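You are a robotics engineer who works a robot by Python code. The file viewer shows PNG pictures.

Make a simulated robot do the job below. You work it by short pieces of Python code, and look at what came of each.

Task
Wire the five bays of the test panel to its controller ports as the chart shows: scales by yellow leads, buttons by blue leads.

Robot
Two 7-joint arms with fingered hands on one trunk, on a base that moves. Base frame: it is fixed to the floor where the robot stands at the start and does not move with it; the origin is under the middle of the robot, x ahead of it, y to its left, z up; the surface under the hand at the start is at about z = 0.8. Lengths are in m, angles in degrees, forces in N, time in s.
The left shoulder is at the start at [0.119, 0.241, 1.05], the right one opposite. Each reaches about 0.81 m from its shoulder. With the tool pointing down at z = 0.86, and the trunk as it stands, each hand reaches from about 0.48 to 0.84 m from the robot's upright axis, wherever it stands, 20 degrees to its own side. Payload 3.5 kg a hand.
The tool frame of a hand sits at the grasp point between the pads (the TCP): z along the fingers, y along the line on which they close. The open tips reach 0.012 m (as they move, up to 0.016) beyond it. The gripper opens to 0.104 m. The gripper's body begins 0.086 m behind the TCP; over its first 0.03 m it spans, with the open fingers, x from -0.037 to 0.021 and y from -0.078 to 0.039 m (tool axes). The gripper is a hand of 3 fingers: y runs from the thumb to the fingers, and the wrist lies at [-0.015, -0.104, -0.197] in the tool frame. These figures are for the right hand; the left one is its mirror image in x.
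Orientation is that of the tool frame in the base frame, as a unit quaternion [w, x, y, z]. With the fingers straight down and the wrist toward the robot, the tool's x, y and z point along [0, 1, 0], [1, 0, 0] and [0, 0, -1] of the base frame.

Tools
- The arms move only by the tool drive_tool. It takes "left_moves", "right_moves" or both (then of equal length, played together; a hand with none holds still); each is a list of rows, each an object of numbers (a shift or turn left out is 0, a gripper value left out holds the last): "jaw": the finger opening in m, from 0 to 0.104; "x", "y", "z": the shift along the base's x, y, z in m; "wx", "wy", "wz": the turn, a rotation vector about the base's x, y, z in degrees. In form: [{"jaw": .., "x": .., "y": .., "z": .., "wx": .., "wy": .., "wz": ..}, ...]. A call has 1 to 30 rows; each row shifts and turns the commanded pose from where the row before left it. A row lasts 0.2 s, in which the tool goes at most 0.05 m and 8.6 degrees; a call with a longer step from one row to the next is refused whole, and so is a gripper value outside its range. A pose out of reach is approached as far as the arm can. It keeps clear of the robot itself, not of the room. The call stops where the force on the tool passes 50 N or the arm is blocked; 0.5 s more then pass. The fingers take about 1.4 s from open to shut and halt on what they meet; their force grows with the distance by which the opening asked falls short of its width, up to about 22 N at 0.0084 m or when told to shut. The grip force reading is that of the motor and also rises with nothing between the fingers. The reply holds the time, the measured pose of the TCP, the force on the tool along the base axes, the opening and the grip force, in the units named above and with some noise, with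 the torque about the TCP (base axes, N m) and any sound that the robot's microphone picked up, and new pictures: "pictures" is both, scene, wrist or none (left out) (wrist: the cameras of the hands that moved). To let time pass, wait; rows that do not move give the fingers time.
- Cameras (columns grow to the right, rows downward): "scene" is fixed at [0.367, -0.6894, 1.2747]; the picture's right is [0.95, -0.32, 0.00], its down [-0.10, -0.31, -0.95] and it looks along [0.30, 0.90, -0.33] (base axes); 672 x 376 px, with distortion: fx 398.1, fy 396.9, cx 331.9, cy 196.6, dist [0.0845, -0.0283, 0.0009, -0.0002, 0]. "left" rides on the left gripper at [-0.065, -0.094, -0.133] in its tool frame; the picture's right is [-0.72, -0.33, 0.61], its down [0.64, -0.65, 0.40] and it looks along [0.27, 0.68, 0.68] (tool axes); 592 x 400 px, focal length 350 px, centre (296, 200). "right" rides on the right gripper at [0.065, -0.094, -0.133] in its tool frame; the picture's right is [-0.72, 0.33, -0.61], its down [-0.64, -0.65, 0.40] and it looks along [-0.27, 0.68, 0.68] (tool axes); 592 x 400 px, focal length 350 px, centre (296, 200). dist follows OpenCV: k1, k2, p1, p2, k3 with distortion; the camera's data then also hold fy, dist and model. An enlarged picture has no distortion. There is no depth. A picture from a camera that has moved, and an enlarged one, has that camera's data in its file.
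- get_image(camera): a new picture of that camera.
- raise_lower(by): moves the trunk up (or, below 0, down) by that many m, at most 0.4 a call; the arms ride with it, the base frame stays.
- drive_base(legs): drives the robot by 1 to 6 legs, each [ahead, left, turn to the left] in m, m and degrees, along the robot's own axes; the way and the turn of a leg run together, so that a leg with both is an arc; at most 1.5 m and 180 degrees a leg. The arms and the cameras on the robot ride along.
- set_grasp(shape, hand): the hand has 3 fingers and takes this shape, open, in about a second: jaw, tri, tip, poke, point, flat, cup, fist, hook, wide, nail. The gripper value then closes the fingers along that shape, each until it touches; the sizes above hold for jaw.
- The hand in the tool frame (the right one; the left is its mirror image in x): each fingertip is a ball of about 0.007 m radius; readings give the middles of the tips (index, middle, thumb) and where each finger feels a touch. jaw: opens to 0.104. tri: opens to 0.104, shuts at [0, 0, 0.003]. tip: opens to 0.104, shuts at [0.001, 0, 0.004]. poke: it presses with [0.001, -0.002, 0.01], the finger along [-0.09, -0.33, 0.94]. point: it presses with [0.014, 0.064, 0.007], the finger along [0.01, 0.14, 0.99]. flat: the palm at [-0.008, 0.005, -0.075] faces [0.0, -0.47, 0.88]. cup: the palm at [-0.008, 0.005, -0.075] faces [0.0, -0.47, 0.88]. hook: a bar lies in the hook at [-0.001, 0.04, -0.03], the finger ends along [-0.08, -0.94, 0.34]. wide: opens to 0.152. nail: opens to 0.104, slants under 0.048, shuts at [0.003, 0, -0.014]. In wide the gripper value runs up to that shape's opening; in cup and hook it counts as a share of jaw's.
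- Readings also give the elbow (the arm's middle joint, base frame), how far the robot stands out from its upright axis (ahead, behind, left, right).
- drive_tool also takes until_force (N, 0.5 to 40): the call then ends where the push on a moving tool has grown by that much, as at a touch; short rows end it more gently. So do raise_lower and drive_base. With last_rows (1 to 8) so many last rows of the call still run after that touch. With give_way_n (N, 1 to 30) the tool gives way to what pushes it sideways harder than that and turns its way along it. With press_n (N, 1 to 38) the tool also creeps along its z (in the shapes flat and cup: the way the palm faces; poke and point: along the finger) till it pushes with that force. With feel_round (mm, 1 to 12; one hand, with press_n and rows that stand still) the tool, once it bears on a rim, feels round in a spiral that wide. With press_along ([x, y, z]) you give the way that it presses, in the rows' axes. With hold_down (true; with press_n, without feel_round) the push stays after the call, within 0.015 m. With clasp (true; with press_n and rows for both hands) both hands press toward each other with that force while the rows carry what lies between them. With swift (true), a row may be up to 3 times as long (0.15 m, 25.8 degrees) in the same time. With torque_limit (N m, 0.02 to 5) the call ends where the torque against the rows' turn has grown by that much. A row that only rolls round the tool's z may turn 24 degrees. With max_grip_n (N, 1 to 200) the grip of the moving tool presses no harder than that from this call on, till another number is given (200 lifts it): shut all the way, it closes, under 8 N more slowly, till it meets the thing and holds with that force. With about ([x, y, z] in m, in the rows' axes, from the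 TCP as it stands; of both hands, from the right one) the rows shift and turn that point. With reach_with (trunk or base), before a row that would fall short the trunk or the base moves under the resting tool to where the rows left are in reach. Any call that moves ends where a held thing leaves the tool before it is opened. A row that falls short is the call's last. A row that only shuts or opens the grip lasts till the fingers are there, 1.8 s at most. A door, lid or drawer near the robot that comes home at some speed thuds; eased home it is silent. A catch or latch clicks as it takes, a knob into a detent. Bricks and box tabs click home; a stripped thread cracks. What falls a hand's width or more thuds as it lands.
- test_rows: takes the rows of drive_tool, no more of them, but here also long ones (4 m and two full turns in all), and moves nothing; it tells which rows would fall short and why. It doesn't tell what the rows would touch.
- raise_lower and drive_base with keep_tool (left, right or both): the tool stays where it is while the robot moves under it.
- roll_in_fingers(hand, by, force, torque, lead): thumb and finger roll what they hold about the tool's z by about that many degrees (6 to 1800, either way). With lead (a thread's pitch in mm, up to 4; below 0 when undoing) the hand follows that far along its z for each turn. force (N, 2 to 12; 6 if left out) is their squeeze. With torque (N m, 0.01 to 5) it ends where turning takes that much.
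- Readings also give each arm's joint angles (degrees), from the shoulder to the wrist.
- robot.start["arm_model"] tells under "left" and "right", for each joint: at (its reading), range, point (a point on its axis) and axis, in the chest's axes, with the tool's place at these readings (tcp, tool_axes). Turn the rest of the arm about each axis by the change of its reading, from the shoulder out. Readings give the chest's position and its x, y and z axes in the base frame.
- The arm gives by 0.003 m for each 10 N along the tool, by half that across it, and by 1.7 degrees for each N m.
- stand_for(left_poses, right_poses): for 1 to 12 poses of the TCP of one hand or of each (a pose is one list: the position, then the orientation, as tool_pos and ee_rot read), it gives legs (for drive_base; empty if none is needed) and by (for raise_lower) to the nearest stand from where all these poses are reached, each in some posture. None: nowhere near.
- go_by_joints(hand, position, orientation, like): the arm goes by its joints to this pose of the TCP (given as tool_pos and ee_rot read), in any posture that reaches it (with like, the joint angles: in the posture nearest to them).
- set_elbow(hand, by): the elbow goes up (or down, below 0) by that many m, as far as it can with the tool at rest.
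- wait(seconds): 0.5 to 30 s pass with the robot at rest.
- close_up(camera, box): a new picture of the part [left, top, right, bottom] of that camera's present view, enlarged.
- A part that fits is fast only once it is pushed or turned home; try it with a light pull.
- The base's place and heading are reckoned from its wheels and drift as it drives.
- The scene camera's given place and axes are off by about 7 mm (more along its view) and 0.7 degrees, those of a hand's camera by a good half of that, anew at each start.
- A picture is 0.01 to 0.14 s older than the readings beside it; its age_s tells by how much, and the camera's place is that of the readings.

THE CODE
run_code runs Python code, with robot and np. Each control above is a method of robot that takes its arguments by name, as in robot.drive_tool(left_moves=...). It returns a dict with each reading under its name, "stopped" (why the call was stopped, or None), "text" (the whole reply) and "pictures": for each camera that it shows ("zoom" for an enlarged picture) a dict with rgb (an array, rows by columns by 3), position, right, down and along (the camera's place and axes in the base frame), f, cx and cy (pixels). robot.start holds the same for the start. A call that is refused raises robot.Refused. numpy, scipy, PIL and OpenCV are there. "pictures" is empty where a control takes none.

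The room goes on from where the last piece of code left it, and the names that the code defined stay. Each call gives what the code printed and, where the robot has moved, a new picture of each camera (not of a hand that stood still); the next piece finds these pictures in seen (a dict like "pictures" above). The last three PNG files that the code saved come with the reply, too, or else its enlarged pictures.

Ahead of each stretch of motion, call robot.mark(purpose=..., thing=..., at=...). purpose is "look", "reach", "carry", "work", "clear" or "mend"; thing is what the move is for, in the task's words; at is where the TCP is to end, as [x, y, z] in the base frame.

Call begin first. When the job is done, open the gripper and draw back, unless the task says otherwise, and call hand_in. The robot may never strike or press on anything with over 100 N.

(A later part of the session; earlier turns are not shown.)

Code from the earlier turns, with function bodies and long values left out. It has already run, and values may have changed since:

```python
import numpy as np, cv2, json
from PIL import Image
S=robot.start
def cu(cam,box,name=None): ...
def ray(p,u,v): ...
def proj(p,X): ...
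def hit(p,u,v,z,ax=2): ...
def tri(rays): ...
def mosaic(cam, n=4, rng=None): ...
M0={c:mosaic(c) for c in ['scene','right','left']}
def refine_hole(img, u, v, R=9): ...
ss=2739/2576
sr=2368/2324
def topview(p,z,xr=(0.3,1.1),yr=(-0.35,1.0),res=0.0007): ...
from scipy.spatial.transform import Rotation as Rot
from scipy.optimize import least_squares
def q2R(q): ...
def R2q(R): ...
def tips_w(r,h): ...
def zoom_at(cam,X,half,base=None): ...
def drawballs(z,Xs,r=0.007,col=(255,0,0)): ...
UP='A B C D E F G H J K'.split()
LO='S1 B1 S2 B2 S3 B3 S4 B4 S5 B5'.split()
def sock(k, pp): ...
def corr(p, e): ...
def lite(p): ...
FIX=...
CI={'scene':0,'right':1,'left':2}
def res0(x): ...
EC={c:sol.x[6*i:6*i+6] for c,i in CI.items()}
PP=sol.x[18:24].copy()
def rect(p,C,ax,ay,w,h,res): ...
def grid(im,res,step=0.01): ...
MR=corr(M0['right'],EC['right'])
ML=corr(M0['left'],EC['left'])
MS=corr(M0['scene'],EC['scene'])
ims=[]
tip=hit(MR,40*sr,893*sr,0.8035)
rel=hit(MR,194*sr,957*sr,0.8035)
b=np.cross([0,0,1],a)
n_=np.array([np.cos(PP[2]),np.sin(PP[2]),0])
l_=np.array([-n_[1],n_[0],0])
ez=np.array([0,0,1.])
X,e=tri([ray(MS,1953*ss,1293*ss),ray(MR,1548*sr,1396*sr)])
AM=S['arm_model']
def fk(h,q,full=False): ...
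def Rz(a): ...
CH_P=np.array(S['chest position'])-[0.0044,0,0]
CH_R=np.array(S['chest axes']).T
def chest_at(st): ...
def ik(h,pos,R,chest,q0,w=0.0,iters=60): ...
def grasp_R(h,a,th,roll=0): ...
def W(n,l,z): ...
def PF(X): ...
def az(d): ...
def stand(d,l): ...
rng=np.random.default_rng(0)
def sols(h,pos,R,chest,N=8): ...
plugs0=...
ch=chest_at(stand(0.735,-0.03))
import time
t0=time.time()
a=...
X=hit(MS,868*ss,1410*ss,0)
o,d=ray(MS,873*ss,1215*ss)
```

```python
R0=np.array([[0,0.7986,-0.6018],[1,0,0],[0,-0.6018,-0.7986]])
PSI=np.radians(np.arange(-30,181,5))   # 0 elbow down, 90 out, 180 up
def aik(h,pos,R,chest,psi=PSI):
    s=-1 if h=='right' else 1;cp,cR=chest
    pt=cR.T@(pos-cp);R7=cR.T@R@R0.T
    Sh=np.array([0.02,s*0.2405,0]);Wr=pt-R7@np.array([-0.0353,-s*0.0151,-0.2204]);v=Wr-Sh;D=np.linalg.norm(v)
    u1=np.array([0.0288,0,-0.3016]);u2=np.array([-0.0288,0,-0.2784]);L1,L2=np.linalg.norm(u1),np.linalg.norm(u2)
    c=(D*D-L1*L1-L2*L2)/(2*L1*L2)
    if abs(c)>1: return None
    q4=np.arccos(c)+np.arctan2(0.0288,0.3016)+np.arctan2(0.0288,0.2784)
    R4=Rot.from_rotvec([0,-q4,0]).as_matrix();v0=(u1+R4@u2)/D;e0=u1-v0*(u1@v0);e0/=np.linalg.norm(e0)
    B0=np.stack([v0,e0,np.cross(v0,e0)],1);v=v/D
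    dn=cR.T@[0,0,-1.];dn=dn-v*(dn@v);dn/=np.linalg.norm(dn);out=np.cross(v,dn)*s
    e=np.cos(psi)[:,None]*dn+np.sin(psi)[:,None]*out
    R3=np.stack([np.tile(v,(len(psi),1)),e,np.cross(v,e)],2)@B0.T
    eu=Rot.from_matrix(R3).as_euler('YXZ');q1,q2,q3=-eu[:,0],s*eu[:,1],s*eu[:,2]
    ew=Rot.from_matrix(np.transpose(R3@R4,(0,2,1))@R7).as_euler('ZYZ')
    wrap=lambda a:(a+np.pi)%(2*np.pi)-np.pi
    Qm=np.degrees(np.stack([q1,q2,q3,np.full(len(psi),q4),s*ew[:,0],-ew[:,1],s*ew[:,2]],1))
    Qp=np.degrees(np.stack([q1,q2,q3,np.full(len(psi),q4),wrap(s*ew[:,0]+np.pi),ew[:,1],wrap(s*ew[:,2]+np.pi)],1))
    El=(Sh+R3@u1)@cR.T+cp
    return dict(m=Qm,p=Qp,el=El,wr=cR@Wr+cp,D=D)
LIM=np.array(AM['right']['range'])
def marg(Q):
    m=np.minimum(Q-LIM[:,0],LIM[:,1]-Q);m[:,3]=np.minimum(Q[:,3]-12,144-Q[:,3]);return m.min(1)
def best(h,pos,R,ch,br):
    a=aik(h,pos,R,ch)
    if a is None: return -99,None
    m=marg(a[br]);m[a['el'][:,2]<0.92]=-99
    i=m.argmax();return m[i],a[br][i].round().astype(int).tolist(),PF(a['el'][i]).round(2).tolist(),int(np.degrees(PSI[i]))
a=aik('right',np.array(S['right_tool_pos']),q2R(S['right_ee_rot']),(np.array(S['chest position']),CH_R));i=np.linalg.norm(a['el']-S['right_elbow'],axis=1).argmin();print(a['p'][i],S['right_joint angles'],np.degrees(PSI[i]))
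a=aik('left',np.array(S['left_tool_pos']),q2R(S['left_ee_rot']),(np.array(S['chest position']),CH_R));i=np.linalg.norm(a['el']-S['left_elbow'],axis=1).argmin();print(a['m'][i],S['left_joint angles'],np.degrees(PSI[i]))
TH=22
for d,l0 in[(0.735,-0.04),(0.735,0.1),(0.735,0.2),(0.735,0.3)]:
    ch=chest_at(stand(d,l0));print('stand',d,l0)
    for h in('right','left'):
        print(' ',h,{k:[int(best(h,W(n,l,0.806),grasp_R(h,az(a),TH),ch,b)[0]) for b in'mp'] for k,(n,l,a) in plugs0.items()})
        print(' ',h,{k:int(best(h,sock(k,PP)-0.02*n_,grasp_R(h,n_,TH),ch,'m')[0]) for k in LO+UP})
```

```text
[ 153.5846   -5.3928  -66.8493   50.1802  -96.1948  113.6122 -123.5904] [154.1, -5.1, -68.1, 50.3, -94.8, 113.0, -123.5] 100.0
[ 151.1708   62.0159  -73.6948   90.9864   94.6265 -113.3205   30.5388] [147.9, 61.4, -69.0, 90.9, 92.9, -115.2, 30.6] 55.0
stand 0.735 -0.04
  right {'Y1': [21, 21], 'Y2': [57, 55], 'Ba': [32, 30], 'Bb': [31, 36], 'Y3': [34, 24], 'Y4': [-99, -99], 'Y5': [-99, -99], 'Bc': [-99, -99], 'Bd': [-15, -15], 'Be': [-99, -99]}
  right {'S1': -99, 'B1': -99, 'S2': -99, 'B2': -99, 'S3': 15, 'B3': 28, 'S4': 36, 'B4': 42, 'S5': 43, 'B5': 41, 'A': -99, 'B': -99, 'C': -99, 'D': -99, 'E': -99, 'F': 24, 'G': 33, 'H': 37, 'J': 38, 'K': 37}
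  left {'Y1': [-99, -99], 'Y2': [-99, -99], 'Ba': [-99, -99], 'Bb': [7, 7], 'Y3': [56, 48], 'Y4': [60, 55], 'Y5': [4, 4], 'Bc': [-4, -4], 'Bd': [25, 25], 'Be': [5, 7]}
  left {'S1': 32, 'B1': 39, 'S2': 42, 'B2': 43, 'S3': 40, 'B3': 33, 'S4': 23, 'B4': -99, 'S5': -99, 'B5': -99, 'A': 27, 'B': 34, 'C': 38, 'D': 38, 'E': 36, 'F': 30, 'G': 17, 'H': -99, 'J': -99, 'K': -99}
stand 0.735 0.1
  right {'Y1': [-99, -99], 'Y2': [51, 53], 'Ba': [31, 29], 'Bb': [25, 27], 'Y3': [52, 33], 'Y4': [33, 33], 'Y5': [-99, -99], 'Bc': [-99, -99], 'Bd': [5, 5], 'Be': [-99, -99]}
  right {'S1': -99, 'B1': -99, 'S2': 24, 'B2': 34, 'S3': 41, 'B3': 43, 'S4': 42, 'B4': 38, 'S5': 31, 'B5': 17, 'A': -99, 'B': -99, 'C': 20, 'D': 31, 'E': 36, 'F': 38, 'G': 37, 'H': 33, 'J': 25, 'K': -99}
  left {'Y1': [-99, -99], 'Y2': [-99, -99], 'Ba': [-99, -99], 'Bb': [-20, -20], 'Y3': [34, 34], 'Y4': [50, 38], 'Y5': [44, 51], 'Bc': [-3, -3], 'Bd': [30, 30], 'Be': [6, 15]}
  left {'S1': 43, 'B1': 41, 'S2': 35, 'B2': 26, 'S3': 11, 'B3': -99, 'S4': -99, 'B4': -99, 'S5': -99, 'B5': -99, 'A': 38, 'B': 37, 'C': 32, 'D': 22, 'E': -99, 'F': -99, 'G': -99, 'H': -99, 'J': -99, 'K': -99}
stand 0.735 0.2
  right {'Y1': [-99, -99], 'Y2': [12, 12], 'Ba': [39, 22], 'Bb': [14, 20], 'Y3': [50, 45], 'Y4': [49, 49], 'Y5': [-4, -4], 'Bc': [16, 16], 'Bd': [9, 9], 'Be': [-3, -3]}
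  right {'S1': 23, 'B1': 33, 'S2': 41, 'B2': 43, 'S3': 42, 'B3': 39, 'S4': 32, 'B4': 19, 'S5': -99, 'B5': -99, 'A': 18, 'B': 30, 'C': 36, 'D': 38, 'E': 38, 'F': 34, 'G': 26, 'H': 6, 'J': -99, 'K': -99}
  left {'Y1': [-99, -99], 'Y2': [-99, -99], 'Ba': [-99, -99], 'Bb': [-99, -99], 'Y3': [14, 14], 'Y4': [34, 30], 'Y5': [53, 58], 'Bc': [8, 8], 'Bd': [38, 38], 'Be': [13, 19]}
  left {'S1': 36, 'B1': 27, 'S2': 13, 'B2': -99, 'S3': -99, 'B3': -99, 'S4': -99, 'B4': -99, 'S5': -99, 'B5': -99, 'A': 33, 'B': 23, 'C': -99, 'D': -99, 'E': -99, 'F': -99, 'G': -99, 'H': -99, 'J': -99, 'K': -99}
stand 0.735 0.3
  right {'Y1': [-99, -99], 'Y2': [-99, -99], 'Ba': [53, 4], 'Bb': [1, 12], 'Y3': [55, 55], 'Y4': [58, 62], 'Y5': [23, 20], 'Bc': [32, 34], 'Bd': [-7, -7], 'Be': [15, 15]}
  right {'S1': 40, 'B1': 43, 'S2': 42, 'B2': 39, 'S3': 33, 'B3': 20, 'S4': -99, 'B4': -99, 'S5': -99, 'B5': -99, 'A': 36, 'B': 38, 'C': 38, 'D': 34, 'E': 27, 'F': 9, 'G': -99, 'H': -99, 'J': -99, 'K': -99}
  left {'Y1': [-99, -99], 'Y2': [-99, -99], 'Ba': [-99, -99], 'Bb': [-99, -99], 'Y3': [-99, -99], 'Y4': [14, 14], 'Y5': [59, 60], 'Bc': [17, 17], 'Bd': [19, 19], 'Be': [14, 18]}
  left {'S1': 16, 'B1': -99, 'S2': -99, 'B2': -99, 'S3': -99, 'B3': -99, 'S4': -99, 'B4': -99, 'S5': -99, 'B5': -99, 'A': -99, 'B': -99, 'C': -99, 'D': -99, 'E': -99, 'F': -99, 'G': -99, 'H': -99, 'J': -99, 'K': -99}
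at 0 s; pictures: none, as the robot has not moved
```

```python
def bestq7(h,pos,R,ch,br,q7r=(-172,172)):
    a=aik(h,pos,R,ch)
    if a is None: return -99,None
    m=marg(a[br]);m[a['el'][:,2]<0.92]=-99;m[(a[br][:,6]<q7r[0])|(a[br][:,6]>q7r[1])]=-98
    i=m.argmax();return int(m[i]),a[br][i].round().astype(int).tolist(),PF(a['el'][i]).round(2).tolist(),int(np.degrees(PSI[i]))
PL={'Y3':(-0.116,0.03,-5),'Y4':(-0.085,0.15,5),'Y5a':(-0.1,0.40,-8),'Y5b':(-0.1,0.436,-8),'Bc1':(-0.324,0.33,95),'Bc2':(-0.36,0.32,95),'Bd1':(-0.378,0.147,-85),'Bd2':(-0.414,0.147,-85),'Be1':(-0.19,0.315,-100),'Be2':(-0.232,0.315,-100)}
for d in(0.735,0.705):
  for l0,yw in[(0.2,0),(0.25,0),(0.3,0),(0.15,10),(0.2,10),(0.3,-10)]:
    st=list(stand(d,l0));st[2]+=np.radians(yw);ch=chest_at(st);print('stand',d,l0,yw)
    for h in('right','left'):
        print(' ',h,' '.join('%s:%d'%(k,bestq7(h,W(n,l,0.806),grasp_R(h,az(a),TH),ch,'m',(-172,100))[0]) for k,(n,l,a) in PL.items()),'|',' '.join('%s:%d'%(k,best(h,sock(k,PP)-0.02*n_,grasp_R(h,n_,TH),ch,'m')[0]) for k in LO[:6]+UP[:6]))
ch=chest_at(stand(0.715,0.25))
for h,k in[('right','Be1'),('right','Bc2'),('left','Bd2'),('right','Y5b'),('left','Be2')]:
    n,l,a=PL[k];print(h,k,bestq7(h,W(n,l,0.806),grasp_R(h,az(a),TH),ch,'m'))
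```

```text
stand 0.735 0.2 0
  right Y3:50 Y4:49 Y5a:3 Y5b:-99 Bc1:16 Bc2:20 Bd1:-23 Bd2:-98 Be1:-5 Be2:-2 | S1:23 B1:33 S2:41 B2:43 S3:42 B3:39 A:18 B:30 C:36 D:38 E:38 F:34
  left Y3:14 Y4:34 Y5a:54 Y5b:52 Bc1:-13 Bc2:-24 Bd1:38 Bd2:34 Be1:9 Be2:17 | S1:36 B1:27 S2:13 B2:-99 S3:-99 B3:-99 A:33 B:23 C:-99 D:-99 E:-99 F:-99
stand 0.735 0.25 0
  right Y3:52 Y4:56 Y5a:16 Y5b:7 Bc1:26 Bc2:30 Bd1:-23 Bd2:-98 Be1:7 Be2:7 | S1:33 B1:41 S2:43 B2:42 S3:39 B3:32 A:30 B:36 C:38 D:38 E:34 F:26
  left Y3:0 Y4:25 Y5a:57 Y5b:55 Bc1:-17 Bc2:-98 Bd1:28 Bd2:29 Be1:9 Be2:18 | S1:27 B1:15 S2:-99 B2:-99 S3:-99 B3:-99 A:24 B:-99 C:-99 D:-99 E:-99 F:-99
stand 0.735 0.3 0
  right Y3:55 Y4:58 Y5a:27 Y5b:19 Bc1:32 Bc2:36 Bd1:-19 Bd2:-98 Be1:15 Be2:11 | S1:40 B1:43 S2:42 B2:39 S3:33 B3:20 A:36 B:38 C:38 D:34 E:27 F:9
  left Y3:-99 Y4:14 Y5a:57 Y5b:58 Bc1:-16 Bc2:-98 Bd1:19 Bd2:19 Be1:8 Be2:19 | S1:16 B1:-99 S2:-99 B2:-99 S3:-99 B3:-99 A:-99 B:-99 C:-99 D:-99 E:-99 F:-99
stand 0.735 0.15 10
  right Y3:39 Y4:57 Y5a:13 Y5b:0 Bc1:23 Bc2:27 Bd1:-98 Bd2:-98 Be1:0 Be2:1 | S1:38 B1:47 S2:55 B2:60 S3:56 B3:53 A:36 B:46 C:53 D:52 E:50 F:47
  left Y3:3 Y4:23 Y5a:47 Y5b:43 Bc1:7 Bc2:-7 Bd1:32 Bd2:34 Be1:-99 Be2:7 | S1:-99 B1:-99 S2:-99 B2:-99 S3:-99 B3:-99 A:-99 B:-99 C:-99 D:-99 E:-99 F:-99
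stand 0.735 0.2 10
  right Y3:39 Y4:54 Y5a:25 Y5b:17 Bc1:33 Bc2:36 Bd1:-98 Bd2:-98 Be1:11 Be2:6 | S1:47 B1:55 S2:60 B2:56 S3:54 B3:50 A:45 B:53 C:52 D:50 E:47 F:43
  left Y3:-99 Y4:14 Y5a:48 Y5b:48 Bc1:-1 Bc2:-12 Bd1:23 Bd2:25 Be1:-99 Be2:8 | S1:-99 B1:-99 S2:-99 B2:-99 S3:-99 B3:-99 A:-99 B:-99 C:-99 D:-99 E:-99 F:-99
stand 0.735 0.3 -10
  right Y3:58 Y4:42 Y5a:6 Y5b:-4 Bc1:18 Bc2:23 Bd1:-3 Bd2:-18 Be1:2 Be2:4 | S1:-99 B1:-99 S2:-99 B2:-99 S3:-99 B3:-99 A:-99 B:-99 C:-99 D:-99 E:-99 F:-99
  left Y3:10 Y4:34 Y5a:50 Y5b:50 Bc1:-98 Bc2:-98 Bd1:34 Bd2:33 Be1:18 Be2:25 | S1:42 B1:32 S2:18 B2:-99 S3:-99 B3:-99 A:40 B:29 C:5 D:-99 E:-99 F:-99
stand 0.705 0.2 0
  right Y3:42 Y4:53 Y5a:9 Y5b:-1 Bc1:18 Bc2:22 Bd1:-98 Bd2:-98 Be1:-3 Be2:-1 | S1:31 B1:40 S2:47 B2:54 S3:54 B3:51 A:29 B:38 C:46 D:51 E:48 F:44
  left Y3:18 Y4:37 Y5a:55 Y5b:53 Bc1:-23 Bc2:-98 Bd1:35 Bd2:28 Be1:15 Be2:22 | S1:42 B1:34 S2:25 B2:12 S3:-99 B3:-99 A:41 B:32 C:22 D:8 E:-99 F:-99
stand 0.705 0.25 0
  right Y3:43 Y4:56 Y5a:20 Y5b:12 Bc1:28 Bc2:31 Bd1:-98 Bd2:-98 Be1:7 Be2:3 | S1:39 B1:47 S2:54 B2:54 S3:51 B3:48 A:38 B:45 C:51 D:48 E:44 F:41
  left Y3:6 Y4:28 Y5a:53 Y5b:54 Bc1:-98 Bc2:-98 Bd1:29 Bd2:29 Be1:16 Be2:23 | S1:35 B1:25 S2:13 B2:-99 S3:-99 B3:-99 A:33 B:23 C:9 D:-99 E:-99 F:-99
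stand 0.705 0.3 0
  right Y3:47 Y4:56 Y5a:30 Y5b:23 Bc1:35 Bc2:38 Bd1:-98 Bd2:-98 Be1:15 Be2:-1 | S1:47 B1:53 S2:55 B2:52 S3:48 B3:41 A:45 B:51 C:48 D:45 E:41 F:36
  left Y3:-99 Y4:18 Y5a:53 Y5b:53 Bc1:-98 Bc2:-98 Bd1:19 Bd2:19 Be1:17 Be2:24 | S1:25 B1:13 S2:-99 B2:-99 S3:-99 B3:-99 A:23 B:9 C:-99 D:-99 E:-99 F:-99
stand 0.705 0.15 10
  right Y3:31 Y4:48 Y5a:17 Y5b:7 Bc1:24 Bc2:27 Bd1:-98 Bd2:-98 Be1:1 Be2:1 | S1:43 B1:52 S2:60 B2:60 S3:60 B3:55 A:41 B:50 C:54 D:53 E:52 F:49
  left Y3:9 Y4:28 Y5a:51 Y5b:48 Bc1:-3 Bc2:-18 Bd1:34 Bd2:32 Be1:3 Be2:13 | S1:27 B1:19 S2:6 B2:-99 S3:-99 B3:-99 A:25 B:15 C:-99 D:-99 E:-99 F:-99
stand 0.705 0.2 10
  right Y3:32 Y4:45 Y5a:27 Y5b:20 Bc1:34 Bc2:37 Bd1:-98 Bd2:-98 Be1:10 Be2:-5 | S1:51 B1:59 S2:60 B2:60 S3:55 B3:52 A:50 B:54 C:53 D:52 E:49 F:45
  left Y3:-2 Y4:19 Y5a:54 Y5b:52 Bc1:-11 Bc2:-23 Bd1:24 Bd2:25 Be1:5 Be2:15 | S1:19 B1:7 S2:-99 B2:-99 S3:-99 B3:-99 A:16 B:-99 C:-99 D:-99 E:-99 F:-99
stand 0.705 0.3 -10
  right Y3:58 Y4:48 Y5a:12 Y5b:4 Bc1:21 Bc2:26 Bd1:-14 Bd2:-98 Be1:4 Be2:4 | S1:24 B1:31 S2:35 B2:32 S3:26 B3:9 A:21 B:29 C:30 D:26 E:18 F:-99
  left Y3:15 Y4:37 Y5a:41 Y5b:42 Bc1:-98 Bc2:-98 Bd1:34 Bd2:32 Be1:24 Be2:28 | S1:46 B1:37 S2:26 B2:10 S3:-99 B3:-99 A:45 B:35 C:24 D:-99 E:-99 F:-99
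right Be1 (7, [104, -15, -98, 73, 55, -106, 89], [-0.32, 0.12, 1.03], 95)
right Bc2 (31, [97, 8, -90, 94, 122, -78, -112], [-0.3, -0.01, 1.0], 85)
left Bd2 (29, [93, 6, -88, 105, 112, -68, -90], [-0.3, 0.5, 0.98], 80)
right Y5b (11, [99, -12, -90, 54, 73, -46, -19], [-0.31, 0.1, 1.01], 85)
left Be2 (22, [109, 18, -107, 72, 137, -93, -149], [-0.3, 0.56, 1.06], 105)
at 0 s; pictures: none, as the robot has not moved
```

```python
def leg_to(cur,tgt):
    th=tgt[2]-cur[2];d=(Rz(-cur[2])@[tgt[0]-cur[0],tgt[1]-cur[1],0])[:2]
    V=np.eye(2) if abs(th)<1e-4 else np.array([[np.sin(th),np.cos(th)-1],[1-np.cos(th),np.sin(th)]])/th
    a=np.linalg.solve(V,d);return [float(a[0]),float(a[1]),float(np.degrees(th))]
cur=S['robot x, y, heading'];cur=(cur[0],cur[1],np.radians(cur[2]))
tg=stand(0.725,-0.045);lg=leg_to(cur,tg);print(tg,lg)
robot.mark(purpose='reach',thing='blue lead for bay 5 button',at=[0.76,0.085,0.805])
r=robot.drive_base(legs=[lg]);print(r['text'])
```

```text
(np.float64(0.15397432924686447), np.float64(0.1730628156186864), np.float64(0.1832609088477449)) [0.16517524922483634, 0.15902348051439116, 10.400076626707468]
clock: 2.0
left_tool_pos: [0.5347, 0.6224, 1.2068]
left_ee_rot: [0.0, 0.644, 0.765, 0.0]
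left_force: [-0.3, -0.4, 0.4]
left_ft_torque: [-0.03, -0.02, -0.02]
left_grip_width: 0.1033
left_gripper_force: 0.0
left_shape: jaw
left_fingertips: [[-0.0058, 0.0588, 0.0036], [0.0111, 0.0591, 0.0039], [-0.0001, -0.0593, 0.0017]]
left_joint angles: [147.9, 61.4, -69.0, 90.9, 92.9, -115.2, 30.6]
left_elbow: [0.2984, 0.7023, 1.168]
right_tool_pos: [0.6226, 0.2854, 1.2661]
right_ee_rot: [0.0, 0.644, 0.765, 0.0]
right_force: [-0.7, -0.6, -0.4]
right_ft_torque: [0.0, 0.0, 0.02]
right_grip_width: 0.1035
right_gripper_force: 0.1
right_shape: jaw
right_fingertips: [[0.0063, 0.0583, 0.0036], [-0.0105, 0.0589, 0.0041], [0.0002, -0.0592, 0.0018]]
right_joint angles: [154.1, -5.0, -68.1, 50.3, -94.8, 113.0, -123.5]
right_elbow: [0.4864, 0.0431, 1.2797]
trunk travel left (down, up): [-0.15, 0.604]
robot x, y, heading: [0.1498, 0.1765, 9.9]
stands out: [0.56, 0.24, 0.561, 0.297]
chest position: [0.2494, 0.193, 1.0557]
chest axes: [[0.9465, 0.1636, -0.2782], [-0.1704, 0.9854, -0.0003], [0.2741, 0.0476, 0.9605]]
at 2 s; pictures: scene, right, left
```

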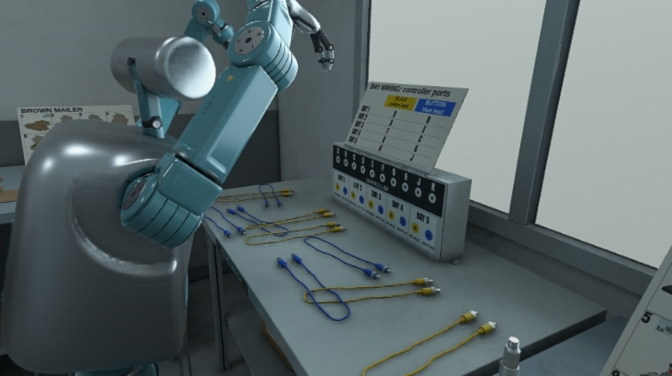

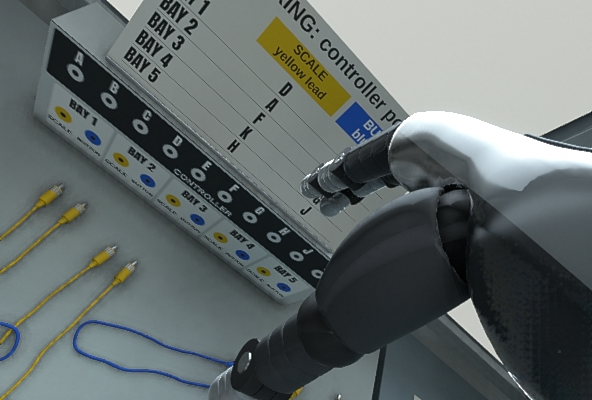

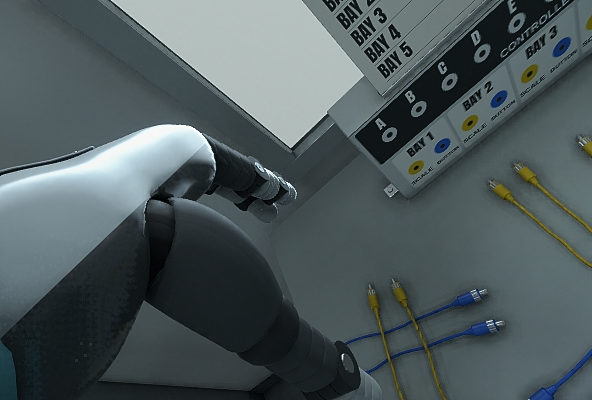

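```python
from scipy import ndimage as ndi
def nl(pp): n=np.array([np.cos(pp[2]),np.sin(pp[2]),0]);return n,np.array([-n[1],n[0],0])
def find_sock(p,k,pp,search=0.012,dbg=None):
    # p: corrected picture; returns pixel of the ring's centre and quality
    n,l=nl(pp);C=sock(k,pp)
    if (C-p['position'])@p['along']<0.05: return None
    uv=proj(p,C);H,Wd=p['rgb'].shape[:2]
    if not(5<uv[0]<Wd-5 and 5<uv[1]<H-5): return None
    res=0.0002;w=2*(0.016+search)
    im=cv2.GaussianBlur(rect(p,C,-l,ez,w,w,res).astype(np.float32),(0,0),1.2)
    N=im.shape[0];gx=cv2.Sobel(im,cv2.CV_32F,1,0)/8;gy=cv2.Sobel(im,cv2.CV_32F,0,1)/8
    t=np.linspace(0,2*np.pi,72,endpoint=False);R=0.0125/res
    m=int(search/res);sc_=np.zeros((2*m+1,2*m+1),np.float32)
    for a in t[::2]:
        g=np.minimum(np.linalg.norm(gx*np.cos(a)+gy*np.sin(a),axis=2),4)
        x0=int(round(N/2+R*np.cos(a)))-m;y0=int(round(N/2+R*np.sin(a)))-m
        sc_+=g[y0:y0+2*m+1,x0:x0+2*m+1]
    j,i=np.unravel_index(sc_.argmax(),sc_.shape);c=np.array([N/2+i-m,N/2+j-m],float)
    for it in range(2):
        rr=R+np.arange(-6,6.01,0.25)
        xs=(c[0]+np.cos(t)[:,None]*rr).astype(np.float32);ys=(c[1]+np.sin(t)[:,None]*rr).astype(np.float32)
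        pr=cv2.remap(im,xs,ys,cv2.INTER_LINEAR);g=np.linalg.norm(np.gradient(pr,axis=1),axis=2)*4
        g=ndi.gaussian_filter1d(g,2,axis=1)
        ii=g.argmax(1);ok=(g.max(1)>2.5)&(ii>1)&(ii<len(rr)-2);re=rr[ii]
        if ok.sum()<25: return None
        A=np.c_[np.cos(t),np.sin(t),np.ones(72)];good=ok.copy()
        for q in range(4):
            x=np.linalg.lstsq(np.vstack([A[good],[0,0,2]]),np.r_[re[good],2*R],rcond=None)[0];e=np.abs(A@x-re);good=ok&(e<[3,2,1.2,1.2][q])
            if good.sum()<20: return None
        c+=x[:2]
    X=C-l*(c[0]-N/2)*res-ez*(c[1]-N/2)*res
    return proj(p,X),int(good.sum()),X-C,x[2]*res
def sock_obs(cam,p,st,pp,search=0.012,minq=50,verbose=True):
    q=corr(p,EC[cam]);out=[];L=lite(p);n,l=nl(pp)
    for k in UP+LO:
        f=find_sock(q,k,pp,search)
        if f is not None and f[1]>=minq: out.append((cam,L,k,f[0],st,f[2]@l,f[2][2],f[1]))
    if out:
        d=np.array([o[5:7] for o in out]);md=np.median(d,0)
        out=[o for o in out if np.linalg.norm(np.array(o[5:7])-md)<0.004]
    if verbose: print(cam,' '.join('%s(%.1f,%.1f|%d)'%(o[2],o[5]*1e3,o[6]*1e3,o[7]) for o in out))
    return [o[:5] for o in out]
SOB=[]
for c in M0: SOB+=sock_obs(c,M0[c],0,PP)
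M1={c:mosaic(c,3) for c in['right','left']}
for c in M1: SOB+=sock_obs(c,M1[c],1,PP)
```

```text
scene A(-0.9,0.2|54) B(-0.8,0.2|59) C(-0.7,0.2|61) D(-0.6,0.2|60) E(-0.6,0.2|63) F(-0.4,0.2|60) G(-0.5,0.2|67) H(-0.5,0.3|64) J(-0.4,0.5|71) K(-0.6,0.5|72)
right F(-0.1,0.3|72) G(-0.1,0.3|72) H(0.0,0.3|72) J(0.1,0.3|72) K(0.0,0.3|71)
left A(-0.1,0.3|63) D(-0.1,0.2|72) E(-0.0,0.3|72) F(0.1,0.2|72) G(0.1,0.2|72) H(0.2,0.2|72) J(0.3,0.2|72) K(0.3,0.2|72)
right A(-2.7,5.9|69) B(-2.2,5.8|72) C(-1.6,5.8|71) D(-1.1,5.7|68) E(-0.6,5.6|67) F(-0.1,5.5|68) G(0.2,5.4|69) H(0.6,5.3|71) J(1.0,5.3|61)
left A(1.8,4.4|72) B(2.2,4.3|72) C(2.7,4.3|72) D(3.1,4.2|72) E(3.6,4.1|72)
at 2 s; pictures: 082_zoom.png, 083_zoom.png, 084_zoom.png
```

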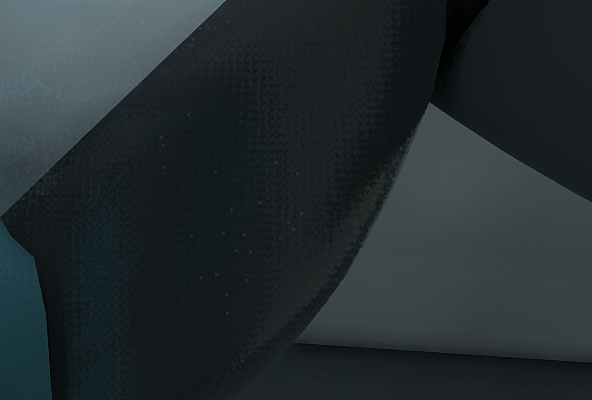

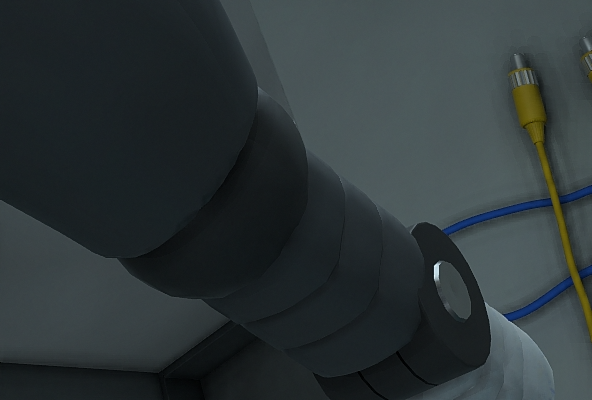

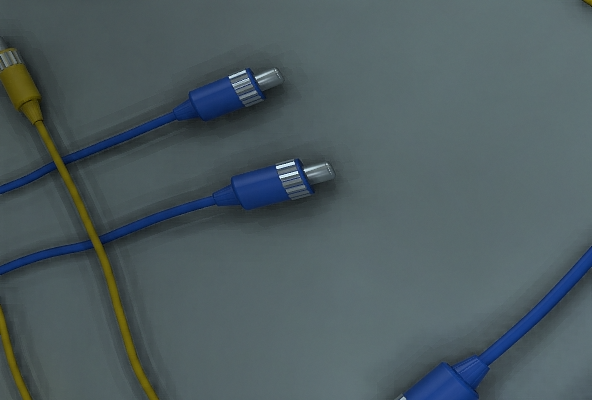

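```python
ML=corr(M0['left'],EC['left'])
Image.fromarray(np.hstack([grid(rect(ML,sock(k,PP),-l_,ez,0.06,0.06,0.0001),0.0001) for k in('S4','B4')])).save('a.png')
```

```text
at 2 s; pictures: a.png
```

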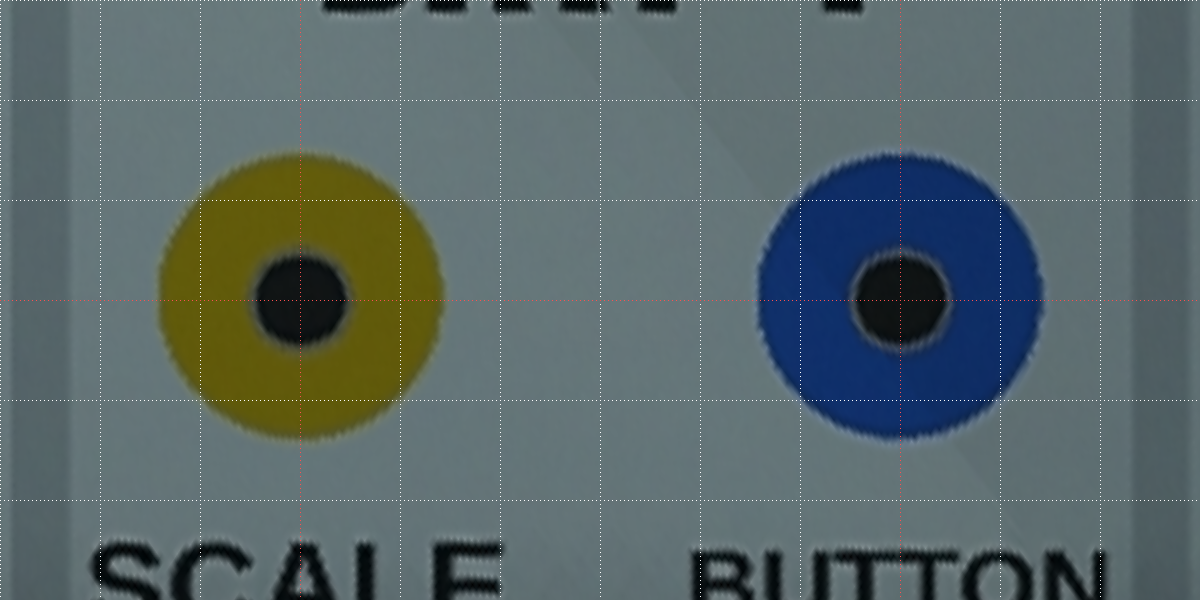

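```python
import inspect
def find_sock(p,k,pp,search=0.012):
    n,l=nl(pp);C=sock(k,pp)
    if (C-p['position'])@p['along']<0.05: return None
    uv=proj(p,C);H,Wd=p['rgb'].shape[:2]
    if not(5<uv[0]<Wd-5 and 5<uv[1]<H-5): return None
    res=0.0002;w=2*(0.018+search)
    im=cv2.GaussianBlur(rect(p,C,-l,ez,w,w,res).astype(np.float32),(0,0),1.2)
    N=im.shape[0];gx=cv2.Sobel(im,cv2.CV_32F,1,0)/8;gy=cv2.Sobel(im,cv2.CV_32F,0,1)/8
    t=np.linspace(0,2*np.pi,72,endpoint=False);R=(0.0124 if k in UP else 0.01425)/res
    m=int(search/res);sc_=np.zeros((2*m+1,2*m+1),np.float32)
    for a in t[::2]:
        g=np.minimum(np.linalg.norm(gx*np.cos(a)+gy*np.sin(a),axis=2),4)
        x0=int(round(N/2+R*np.cos(a)))-m;y0=int(round(N/2+R*np.sin(a)))-m
        sc_+=g[y0:y0+2*m+1,x0:x0+2*m+1]
    j,i=np.unravel_index(sc_.argmax(),sc_.shape);c=np.array([N/2+i-m,N/2+j-m],float)
    for it in range(2):
        rr=R+np.arange(-6,6.01,0.25)
        xs=(c[0]+np.cos(t)[:,None]*rr).astype(np.float32);ys=(c[1]+np.sin(t)[:,None]*rr).astype(np.float32)
        pr=cv2.remap(im,xs,ys,cv2.INTER_LINEAR);g=np.linalg.norm(np.gradient(pr,axis=1),axis=2)*4
        g=ndi.gaussian_filter1d(g,2,axis=1)
        ii=g.argmax(1);ok=(g.max(1)>2.0)&(ii>1)&(ii<len(rr)-2);re=rr[ii]
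        if ok.sum()<25: return None
        A=np.c_[np.cos(t),np.sin(t),np.ones(72)];good=ok.copy()
        for q in range(4):
            x=np.linalg.lstsq(np.vstack([A[good],[0,0,2]]),np.r_[re[good],2*R],rcond=None)[0];e=np.abs(A@x-re);good=ok&(e<[3,2,1.2,1.2][q])
            if good.sum()<20: return None
        c+=x[:2]
    X=C-l*(c[0]-N/2)*res-ez*(c[1]-N/2)*res
    return proj(p,X),int(good.sum()),X-C,x[2]*res
VIEWS=[]
def add_view(cam,p,st,search=0.012,minq=45,verbose=True):
    o=sock_obs(cam,p,st,PPS[st] if st<len(PPS) else PP,search,minq,verbose)
    if o: VIEWS.append(dict(cam=cam,p=lite(p),st=st,k=[x[2] for x in o],uv=np.array([x[3] for x in o])))
    return len(o)
def socks(ks,pp): return np.array([sock(k,pp) for k in ks])
def vres(v,e,pp):
    q=corr(v['p'],e);return ((proj(q,socks(v['k'],pp))-v['uv'])/q['f']).ravel()
SGP=np.array([0.0003]*3+[0.0008]*3)
def BA(verbose=True):
    global EC,PPS,PP,n_,l_,COV
    ns=len(PPS)
    for v in VIEWS:
        if 'Wh' not in v:
            e=EC[v['cam']];pp=PPS[v['st']];r0=vres(v,e,pp)
            J=np.stack([(vres(v,e+1e-5*np.eye(6)[i],pp)-r0)/1e-5 for i in range(6)],1)*(SGP if v['cam']!='scene' else 0)
            D=np.repeat(np.linalg.norm(socks(v['k'],pp)-v['p']['position'],axis=1),2)
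            C=np.diag((0.00015/D)**2+(0.25/v['p']['f'])**2)+J@J.T
            v['Wh']=np.linalg.inv(np.linalg.cholesky(C))
    def unpack(x): return x[:18].reshape(3,6),[np.r_[x[21+3*s:24+3*s],x[18:21]] for s in range(ns)]
    sg=np.array([[.004,.004,.007]+[.007]*3,[.0025]*3+[.005]*3,[.0025]*3+[.005]*3])
    def f(x):
        E,P=unpack(x);r=[]
        for c,p,X,uv,s in FIX:
            q=corr(p,E[CI[c]]);r.append((proj(q,X)-uv)/q['f']*np.linalg.norm(X-q['position'])/s)
        r.append((E/sg).ravel())
        for v in VIEWS: r.append(v['Wh']@vres(v,E[CI[v['cam']]],P[v['st']]))
        return np.concatenate(r)
    x0=np.r_[np.concatenate([EC[c] for c in CI]),PPS[0][3:],np.concatenate([p[:3] for p in PPS])]
    sol=least_squares(f,x0,x_scale=0.001,max_nfev=6)
    E,PPS=unpack(sol.x);EC={c:E[i].copy() for c,i in CI.items()};PP=PPS[-1];n_,l_=nl(PP)
    COV=np.linalg.inv(sol.jac.T@sol.jac);sd=np.sqrt(np.diag(COV))
    if verbose:
        print('E mm/mrad\n',(E*1e3).round(1),'\nsd',(sd[:18]*1e3).round(1));print('PP',PP,np.degrees(PP[2]).round(2),'sd',(sd[-3:]*1e3).round(1),(sd[18:21]*1e3).round(2))
        i=2*len(FIX)+18;rm=[]
        for v in VIEWS: m=v['uv'].size;rm.append(np.sqrt(np.mean(sol.fun[i:i+m]**2)));i+=m
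        print('fix',sol.fun[:2*len(FIX)].round(1),'views',np.round(rm,1))
PPS=[PP.copy(),PP.copy()]
for c in M0: add_view(c,M0[c],0)
for c in M1: add_view(c,M1[c],1)
BA()
print(PPS)
Image.fromarray(M1['right']['rgb']).save('a.png')
```

```text
scene A(-0.9,0.2|54) B(-0.9,0.2|62) C(-0.7,0.2|59) D(-0.6,0.2|59) E(-0.6,0.2|63) F(-0.4,0.2|59) G(-0.5,0.2|66) H(-0.5,0.3|65) J(-0.4,0.4|70) K(-0.6,0.5|72) S1(-0.6,0.1|54) B1(-0.5,0.1|55) S2(-0.5,0.2|56) B2(-0.1,0.1|61) S3(-0.4,0.2|60) B3(-0.3,0.1|65) S4(-0.3,0.1|67) B4(-0.3,0.1|65) S5(-0.2,0.0|66) B5(-0.3,0.0|71)
right F(-0.1,0.3|72) G(-0.1,0.3|72) H(0.0,0.3|72) J(0.1,0.3|72) K(0.0,0.3|69) B2(-0.1,0.4|72) S3(-0.2,0.4|72) B3(-0.2,0.4|72) S4(-0.1,0.4|72) B4(-0.0,0.4|72) S5(0.0,0.4|72) B5(0.1,0.4|72)
left A(-0.1,0.3|62) D(-0.1,0.2|72) E(-0.0,0.3|72) F(0.1,0.2|72) G(0.1,0.2|72) H(0.2,0.2|72) J(0.3,0.2|72) K(0.3,0.2|72) S1(-0.1,0.3|72) B1(-0.0,0.3|72) S2(0.0,0.4|72) B2(0.1,0.3|70) S3(0.0,0.3|71) B3(-0.1,0.3|72) S4(-0.0,0.4|72) B4(0.1,0.4|72) S5(0.2,0.4|72) B5(0.3,0.4|72)
right A(-2.7,5.9|69) B(-2.2,5.8|72) C(-1.6,5.8|72) D(-1.1,5.7|69) E(-0.6,5.6|68) F(-0.1,5.5|70) G(0.2,5.4|69) H(0.6,5.4|69) J(1.0,5.3|65) S1(-2.9,7.0|72) B1(-2.3,6.9|72) S2(-1.7,6.7|69) B2(-1.1,6.6|66) S3(-0.8,6.5|70) B3(-0.4,6.4|68) S4(-0.1,6.2|62) B4(0.3,6.1|60) S5(0.7,6.0|65) B5(0.9,5.8|62)
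left A(1.8,4.4|72) B(2.2,4.3|72) C(2.7,4.3|72) D(3.1,4.2|72) E(3.6,4.1|72) S1(1.8,5.4|70) B1(2.3,5.2|72) S2(2.8,5.1|71) B2(3.2,5.0|72) S3(3.5,5.0|71) B3(3.8,4.8|72)
E mm/mrad
 [[-2.1 -1.5 -5.1  5.   0.1 -9.5]
 [ 0.1  0.   1.9 -5.8  2.  -6.7]
 [-1.2 -2.7 -4.3  7.  -4.1 -7.1]] 
sd [1.3 0.8 2.4 0.7 1.4 1.  0.5 0.5 0.8 1.4 1.1 1.2 0.5 0.6 0.7 1.5 1.1 1.2]
PP [0.8612 0.3504 0.1809 0.8566 0.1005 0.0522] 10.36 sd [1.  0.6 1.7] [1.36 0.28 0.13]
fix [-0.3 -1.1 -0.3 -0.2 -1.1 -0.3  1.   1.6  0.1 -0.2  0.3 -0.9  0.5  0.   0.2 -0.3] views [0.3 0.5 0.4 0.4 0.3]
[array([0.8593, 0.3496, 0.1828, 0.8566, 0.1005, 0.0522]), array([0.8612, 0.3504, 0.1809, 0.8566, 0.1005, 0.0522])]
at 2 s; pictures: a.png
```

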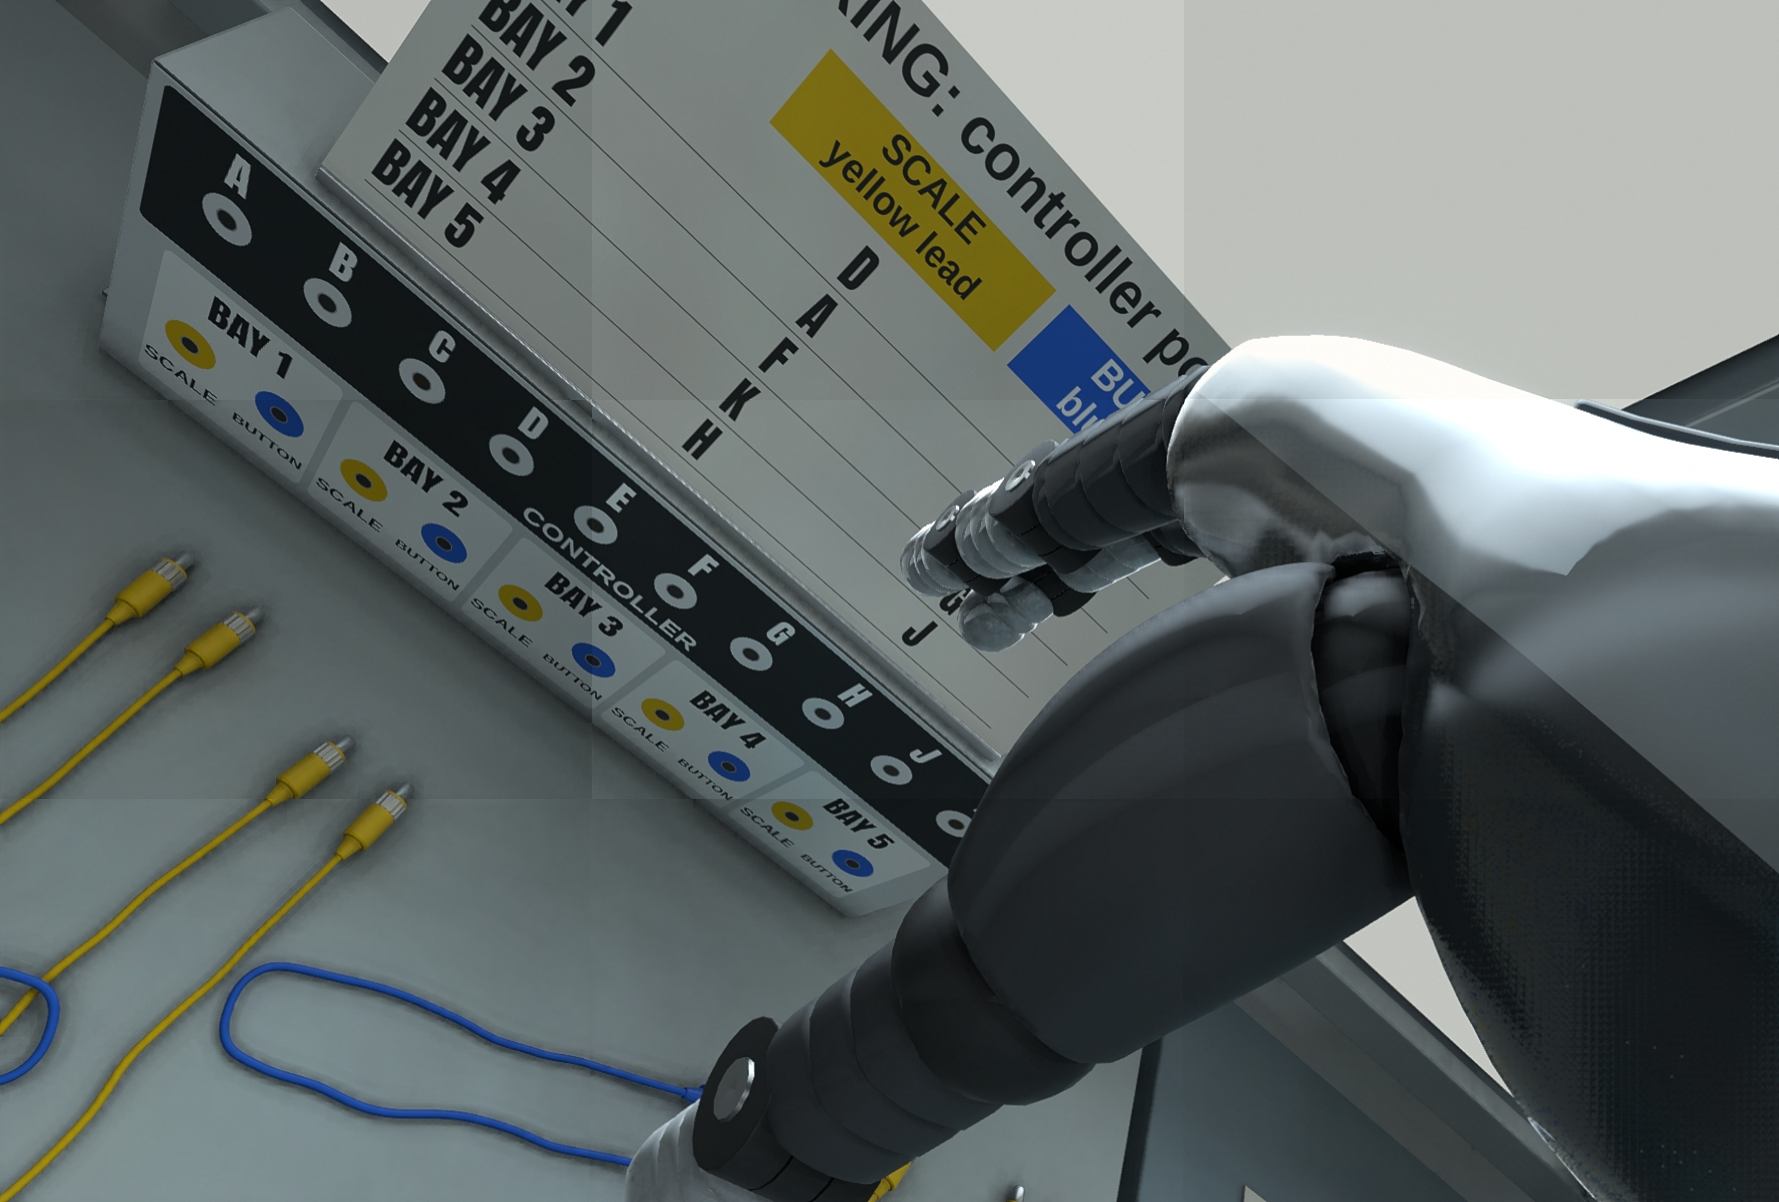

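```python
def cur(cam,p,st):
    q=corr(p,EC[cam]);a=PPS[st];b=PPS[-1];R=Rz(b[2]-a[2])
    q['position']=R@(q['position']-[a[0],a[1],0])+[b[0],b[1],0]
    for k in('right','down','along'): q[k]=R@q[k]
    return q
def colf(rgb,col):
    f=rgb.astype(np.float32);s=f.sum(2)+30
    return ((f[...,0]-f[...,2])/s+0.04)/0.42 if col=='Y' else ((f[...,2]-f[...,1])/s)/0.24
DM=dict(rb=0.008,sr=-0.0097,sb=-0.030,r1=0.0052,r2=0.0030,se=-0.040,pin=0.0105,rp=0.004)
def frame(a):
    u=np.cross(a,ez if abs(a[2])<0.9 else [1,0,0]);u/=np.linalg.norm(u);return u,np.cross(u,a)
def plug_edges(O,a,cam):
    # returns (s,r,phi) samples and 3d outward directions
    u,v=frame(a);c=cam-O;cu_,cv_,ca=c@u,c@v,c@a;ph0=np.arctan2(cv_,cu_);rho=np.hypot(cu_,cv_);E=[]
    for sg in(-1,1):
        ph=ph0+sg*np.arccos(min(1,DM['rb']/rho))
        for s in np.linspace(DM['sb']+0.002,DM['sr']-0.002,12): E.append((s,DM['rb'],ph,0,0))
        for s in np.linspace(DM['se']+0.001,DM['sb']-0.003,5):
            t=(s-DM['sb'])/(DM['se']-DM['sb']);E.append((s,DM['r1']*(1-t)+DM['r2']*t,ph,0,1))
    rear=ca<-0.02
    for d in np.linspace(-1.2,1.2,11): E.append((DM['sr'],DM['rb'] if rear else DM['rb']+0.0003,ph0+d,1,2))
    for d in(-1.25,-1.1,-0.95,0.95,1.1,1.25): E.append((DM['sb'],DM['rb']-0.0005,ph0+d+(np.pi if rear else 0),-1,3))
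    return np.array(E)
def epts(O,a,E):
    u,v=frame(a);rad=np.cos(E[:,2:3])*u+np.sin(E[:,2:3])*v
    return O+E[:,:1]*a+E[:,1:2]*rad,rad,np.cos(E[:,2:3])*v-np.sin(E[:,2:3])*u
def fit_plug(pics,col,O,a,sig=(0.01,0.01,0.0003,0.3,0.005),ranges=(0.005,0.003,0.0015,0.001,0.0007),prior=None):
    # params: along, side, up, yaw, pitch about the body's middle
    a0=np.array(a,float);a0/=np.linalg.norm(a0);u0,v0=frame(a0);C0=np.array(O)-0.018*a0
    def pose(x):
        aa=a0+x[3]*u0+x[4]*v0;aa/=np.linalg.norm(aa);return C0+x[0]*a0+x[1]*u0+x[2]*v0+0.018*aa,aa
    x=np.zeros(5);F=[]
    for p in pics:
        uv=proj(p,C0);k=p['f']/np.linalg.norm(C0-p['position']);m=int(0.05*k);H,Wd=p['rgb'].shape[:2]
        x0,y0=max(0,int(uv[0])-m),max(0,int(uv[1])-m);sub=p['rgb'][y0:max(y0+1,int(uv[1])+m),x0:max(x0+1,int(uv[0])+m)]
        F.append((np.clip(cv2.GaussianBlur(colf(sub,col),(0,0),0.8),0,1),np.array([x0,y0]),k) if sub.size>300 else None)
    for rg in ranges:
        O1,a1=pose(x);Ms=[]
        for p,Fk in zip(pics,F):
            if Fk is None: continue
            f,off,k=Fk;E=plug_edges(O1,a1,p['position']);X,rad,tan=epts(O1,a1,E);uv=proj(p,X)
            tdir=np.where(E[:,3:4]==0,a1,tan);odir=np.where(E[:,3:4]==0,rad,E[:,3:4]*a1)
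            t2=proj(p,X+1e-4*tdir)-uv;nn=np.c_[-t2[:,1],t2[:,0]];nn/=np.linalg.norm(nn,axis=1)[:,None]
            nn*=np.sign(((proj(p,X+1e-4*odir)-uv)*nn).sum(1))[:,None]
            w=max(1.5,0.0005*k);ts=np.arange(-rg*k-w,rg*k+w,0.25)
            Q=(uv-off)[:,None]+ts[None,:,None]*nn[:,None]
            pr=cv2.remap(f,Q[...,0].astype(np.float32),Q[...,1].astype(np.float32),cv2.INTER_LINEAR,borderMode=cv2.BORDER_REPLICATE)
            j=int(w*4);idx=[];tt=[]
            for i in range(len(E)):
                g=pr[i,:-2*j]-pr[i,2*j:]
                if len(g)<3: continue
                b=(g-0.15*np.abs(ts[j:-j])/(rg*k)).argmax()
                if g[b]<0.4: continue
                seg=pr[i,b:b+2*j+1];frac=np.clip((seg-seg[-1])/(seg[0]-seg[-1]),0,1).mean()
                idx.append(i);tt.append(ts[b]+frac*2*j*0.25)
            if idx: Ms.append((p,E[idx],uv[idx]+np.array(tt)[:,None]*nn[idx],nn[idx],k))
        if not Ms: return None
        sc0=max(0.00012,rg/6)
        def fr(x):
            O2,a2=pose(x);return np.concatenate([((proj(p,epts(O2,a2,E)[0])-m)*nn).sum(1)/k for p,E,m,nn,k in Ms])
        for it in range(6):
            r=fr(x);J=np.stack([(fr(x+1e-6*np.eye(5)[i])-r)/1e-6 for i in range(5)],1)
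            wt=1/(1+(r/sc0)**2)/0.0003**2;Pm=np.diag(1/np.array(sig)**2)
            Hh=J.T@(wt[:,None]*J)+Pm;x=x-np.linalg.solve(Hh,J.T@(wt*r)+Pm@x)
    O1,a1=pose(x);r=fr(x);typ=np.concatenate([m[1][:,4] for m in Ms]);good=np.abs(r)<0.0004
    return dict(O=O1,a=a1,x=x,n=[int((good&(typ==t)).sum()) for t in range(4)],res=[float(np.round(np.median(r[typ==t])*1e3,2)) if (typ==t).any() else None for t in range(4)],sd=np.sqrt(np.diag(np.linalg.inv(Hh))),Ms=Ms)
def draw_plug(p,O,a,size=400,half=0.04,extra=(),col=(255,40,40)):
    C=O-0.015*a;uv=proj(p,C);k=p['f']/np.linalg.norm(C-p['position']);s=size/(2*half*k)
    M=np.array([[s,0,size/2-s*uv[0]],[0,s,size/2-s*uv[1]]]);im=cv2.warpAffine(p['rgb'],M,(size,size),flags=cv2.INTER_CUBIC)
    im=np.clip(255*(im/255.)**0.75,0,255).astype(np.uint8)
    u,v=frame(a);t=np.linspace(0,2*np.pi,36,endpoint=False)[:,None]
    for ss_,r in[(DM['pin'],DM['rp']),(0,DM['rb']),(DM['sr'],DM['rb']),(DM['sb'],DM['rb']),(DM['se'],DM['r2'])]:
        for q in proj(p,O+ss_*a+r*(np.cos(t)*u+np.sin(t)*v))@M[:,:2].T+M[:,2]: cv2.circle(im,(int(round(q[0])),int(round(q[1]))),1 if size>500 else 0,col,-1)
    for X in extra:
        q=proj(p,X)@M[:,:2].T+M[:,2];cv2.drawMarker(im,(int(round(q[0])),int(round(q[1]))),(0,255,0),cv2.MARKER_CROSS,12,1)
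    return im
def pinfo(f): 
    a=f['a'];return 'O %s az %.1f pitch %.1f n %s res %s sd %s'%(PF(f['O']).round(4),np.degrees(np.arctan2(a@l_,a@n_)),np.degrees(np.arcsin(a[2])),f['n'],f['res'],(f['sd']*[1e3,1e3,1e3,57,57]).round(1))
def init_plug(p,tip,rel,z=0.804):
    t=hit(p,*tip,z);r=hit(p,*rel,z);a=(t-r)/np.linalg.norm(t-r);return (t+r)/2+0.01475*a,a
C0={c:cur(c,M0[c],0) for c in M0};C1={c:cur(c,M1[c],1) for c in M1}
PLG={};ims=[]
for nm,col,tip,rel,pics in[('Y4a','Y',(187,555),(108,617),[C1['right'],C1['left'],C0['left']]),('Y4b','Y',(257,610),(178,670),[C1['right'],C1['left'],C0['left']]),('Y3b','Y',(350,738),(270,800),[C1['right'],C0['right'],C0['left']]),('Y3a','Y',(406,786),(340,855),[C1['right'],C0['right'],C0['left']])]:
    O,a=init_plug(C1['right'],tip,rel);f=fit_plug(pics,col,O,a,sig=(0.01,0.01,0.005,0.3,0.1));print(nm,pinfo(f));PLG[nm]=f
    ims.append(np.vstack([draw_plug(p,f['O'],f['a']) for p in pics]))
Image.fromarray(np.hstack(ims)).save('a.png')
```

```text
Y4a O [-0.0763  0.1677  0.7975] az 0.8 pitch -5.7 n [36, 28, 30, 2] res [0.42, -0.03, 0.01, 0.6] sd [0.1 0.1 0.2 0.2 0.9]
Y4b O [-0.078   0.1253  0.7973] az -5.1 pitch -6.1 n [35, 28, 29, 5] res [0.52, -0.01, 0.01, 0.61] sd [0.1 0.1 0.2 0.2 0.9]
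Y3b O [-0.1091  0.0482  0.801 ] az -8.7 pitch -10.5 n [32, 13, 16, 5] res [0.13, -0.01, 0.39, 0.32] sd [0.2 0.1 0.2 0.3 1.7]
Y3a O [-0.1116  0.0081  0.8011] az -4.5 pitch -9.5 n [35, 19, 17, 8] res [0.14, 0.01, 0.23, 0.33] sd [0.1 0.1 0.2 0.3 0.9]
at 2 s; pictures: a.png
```

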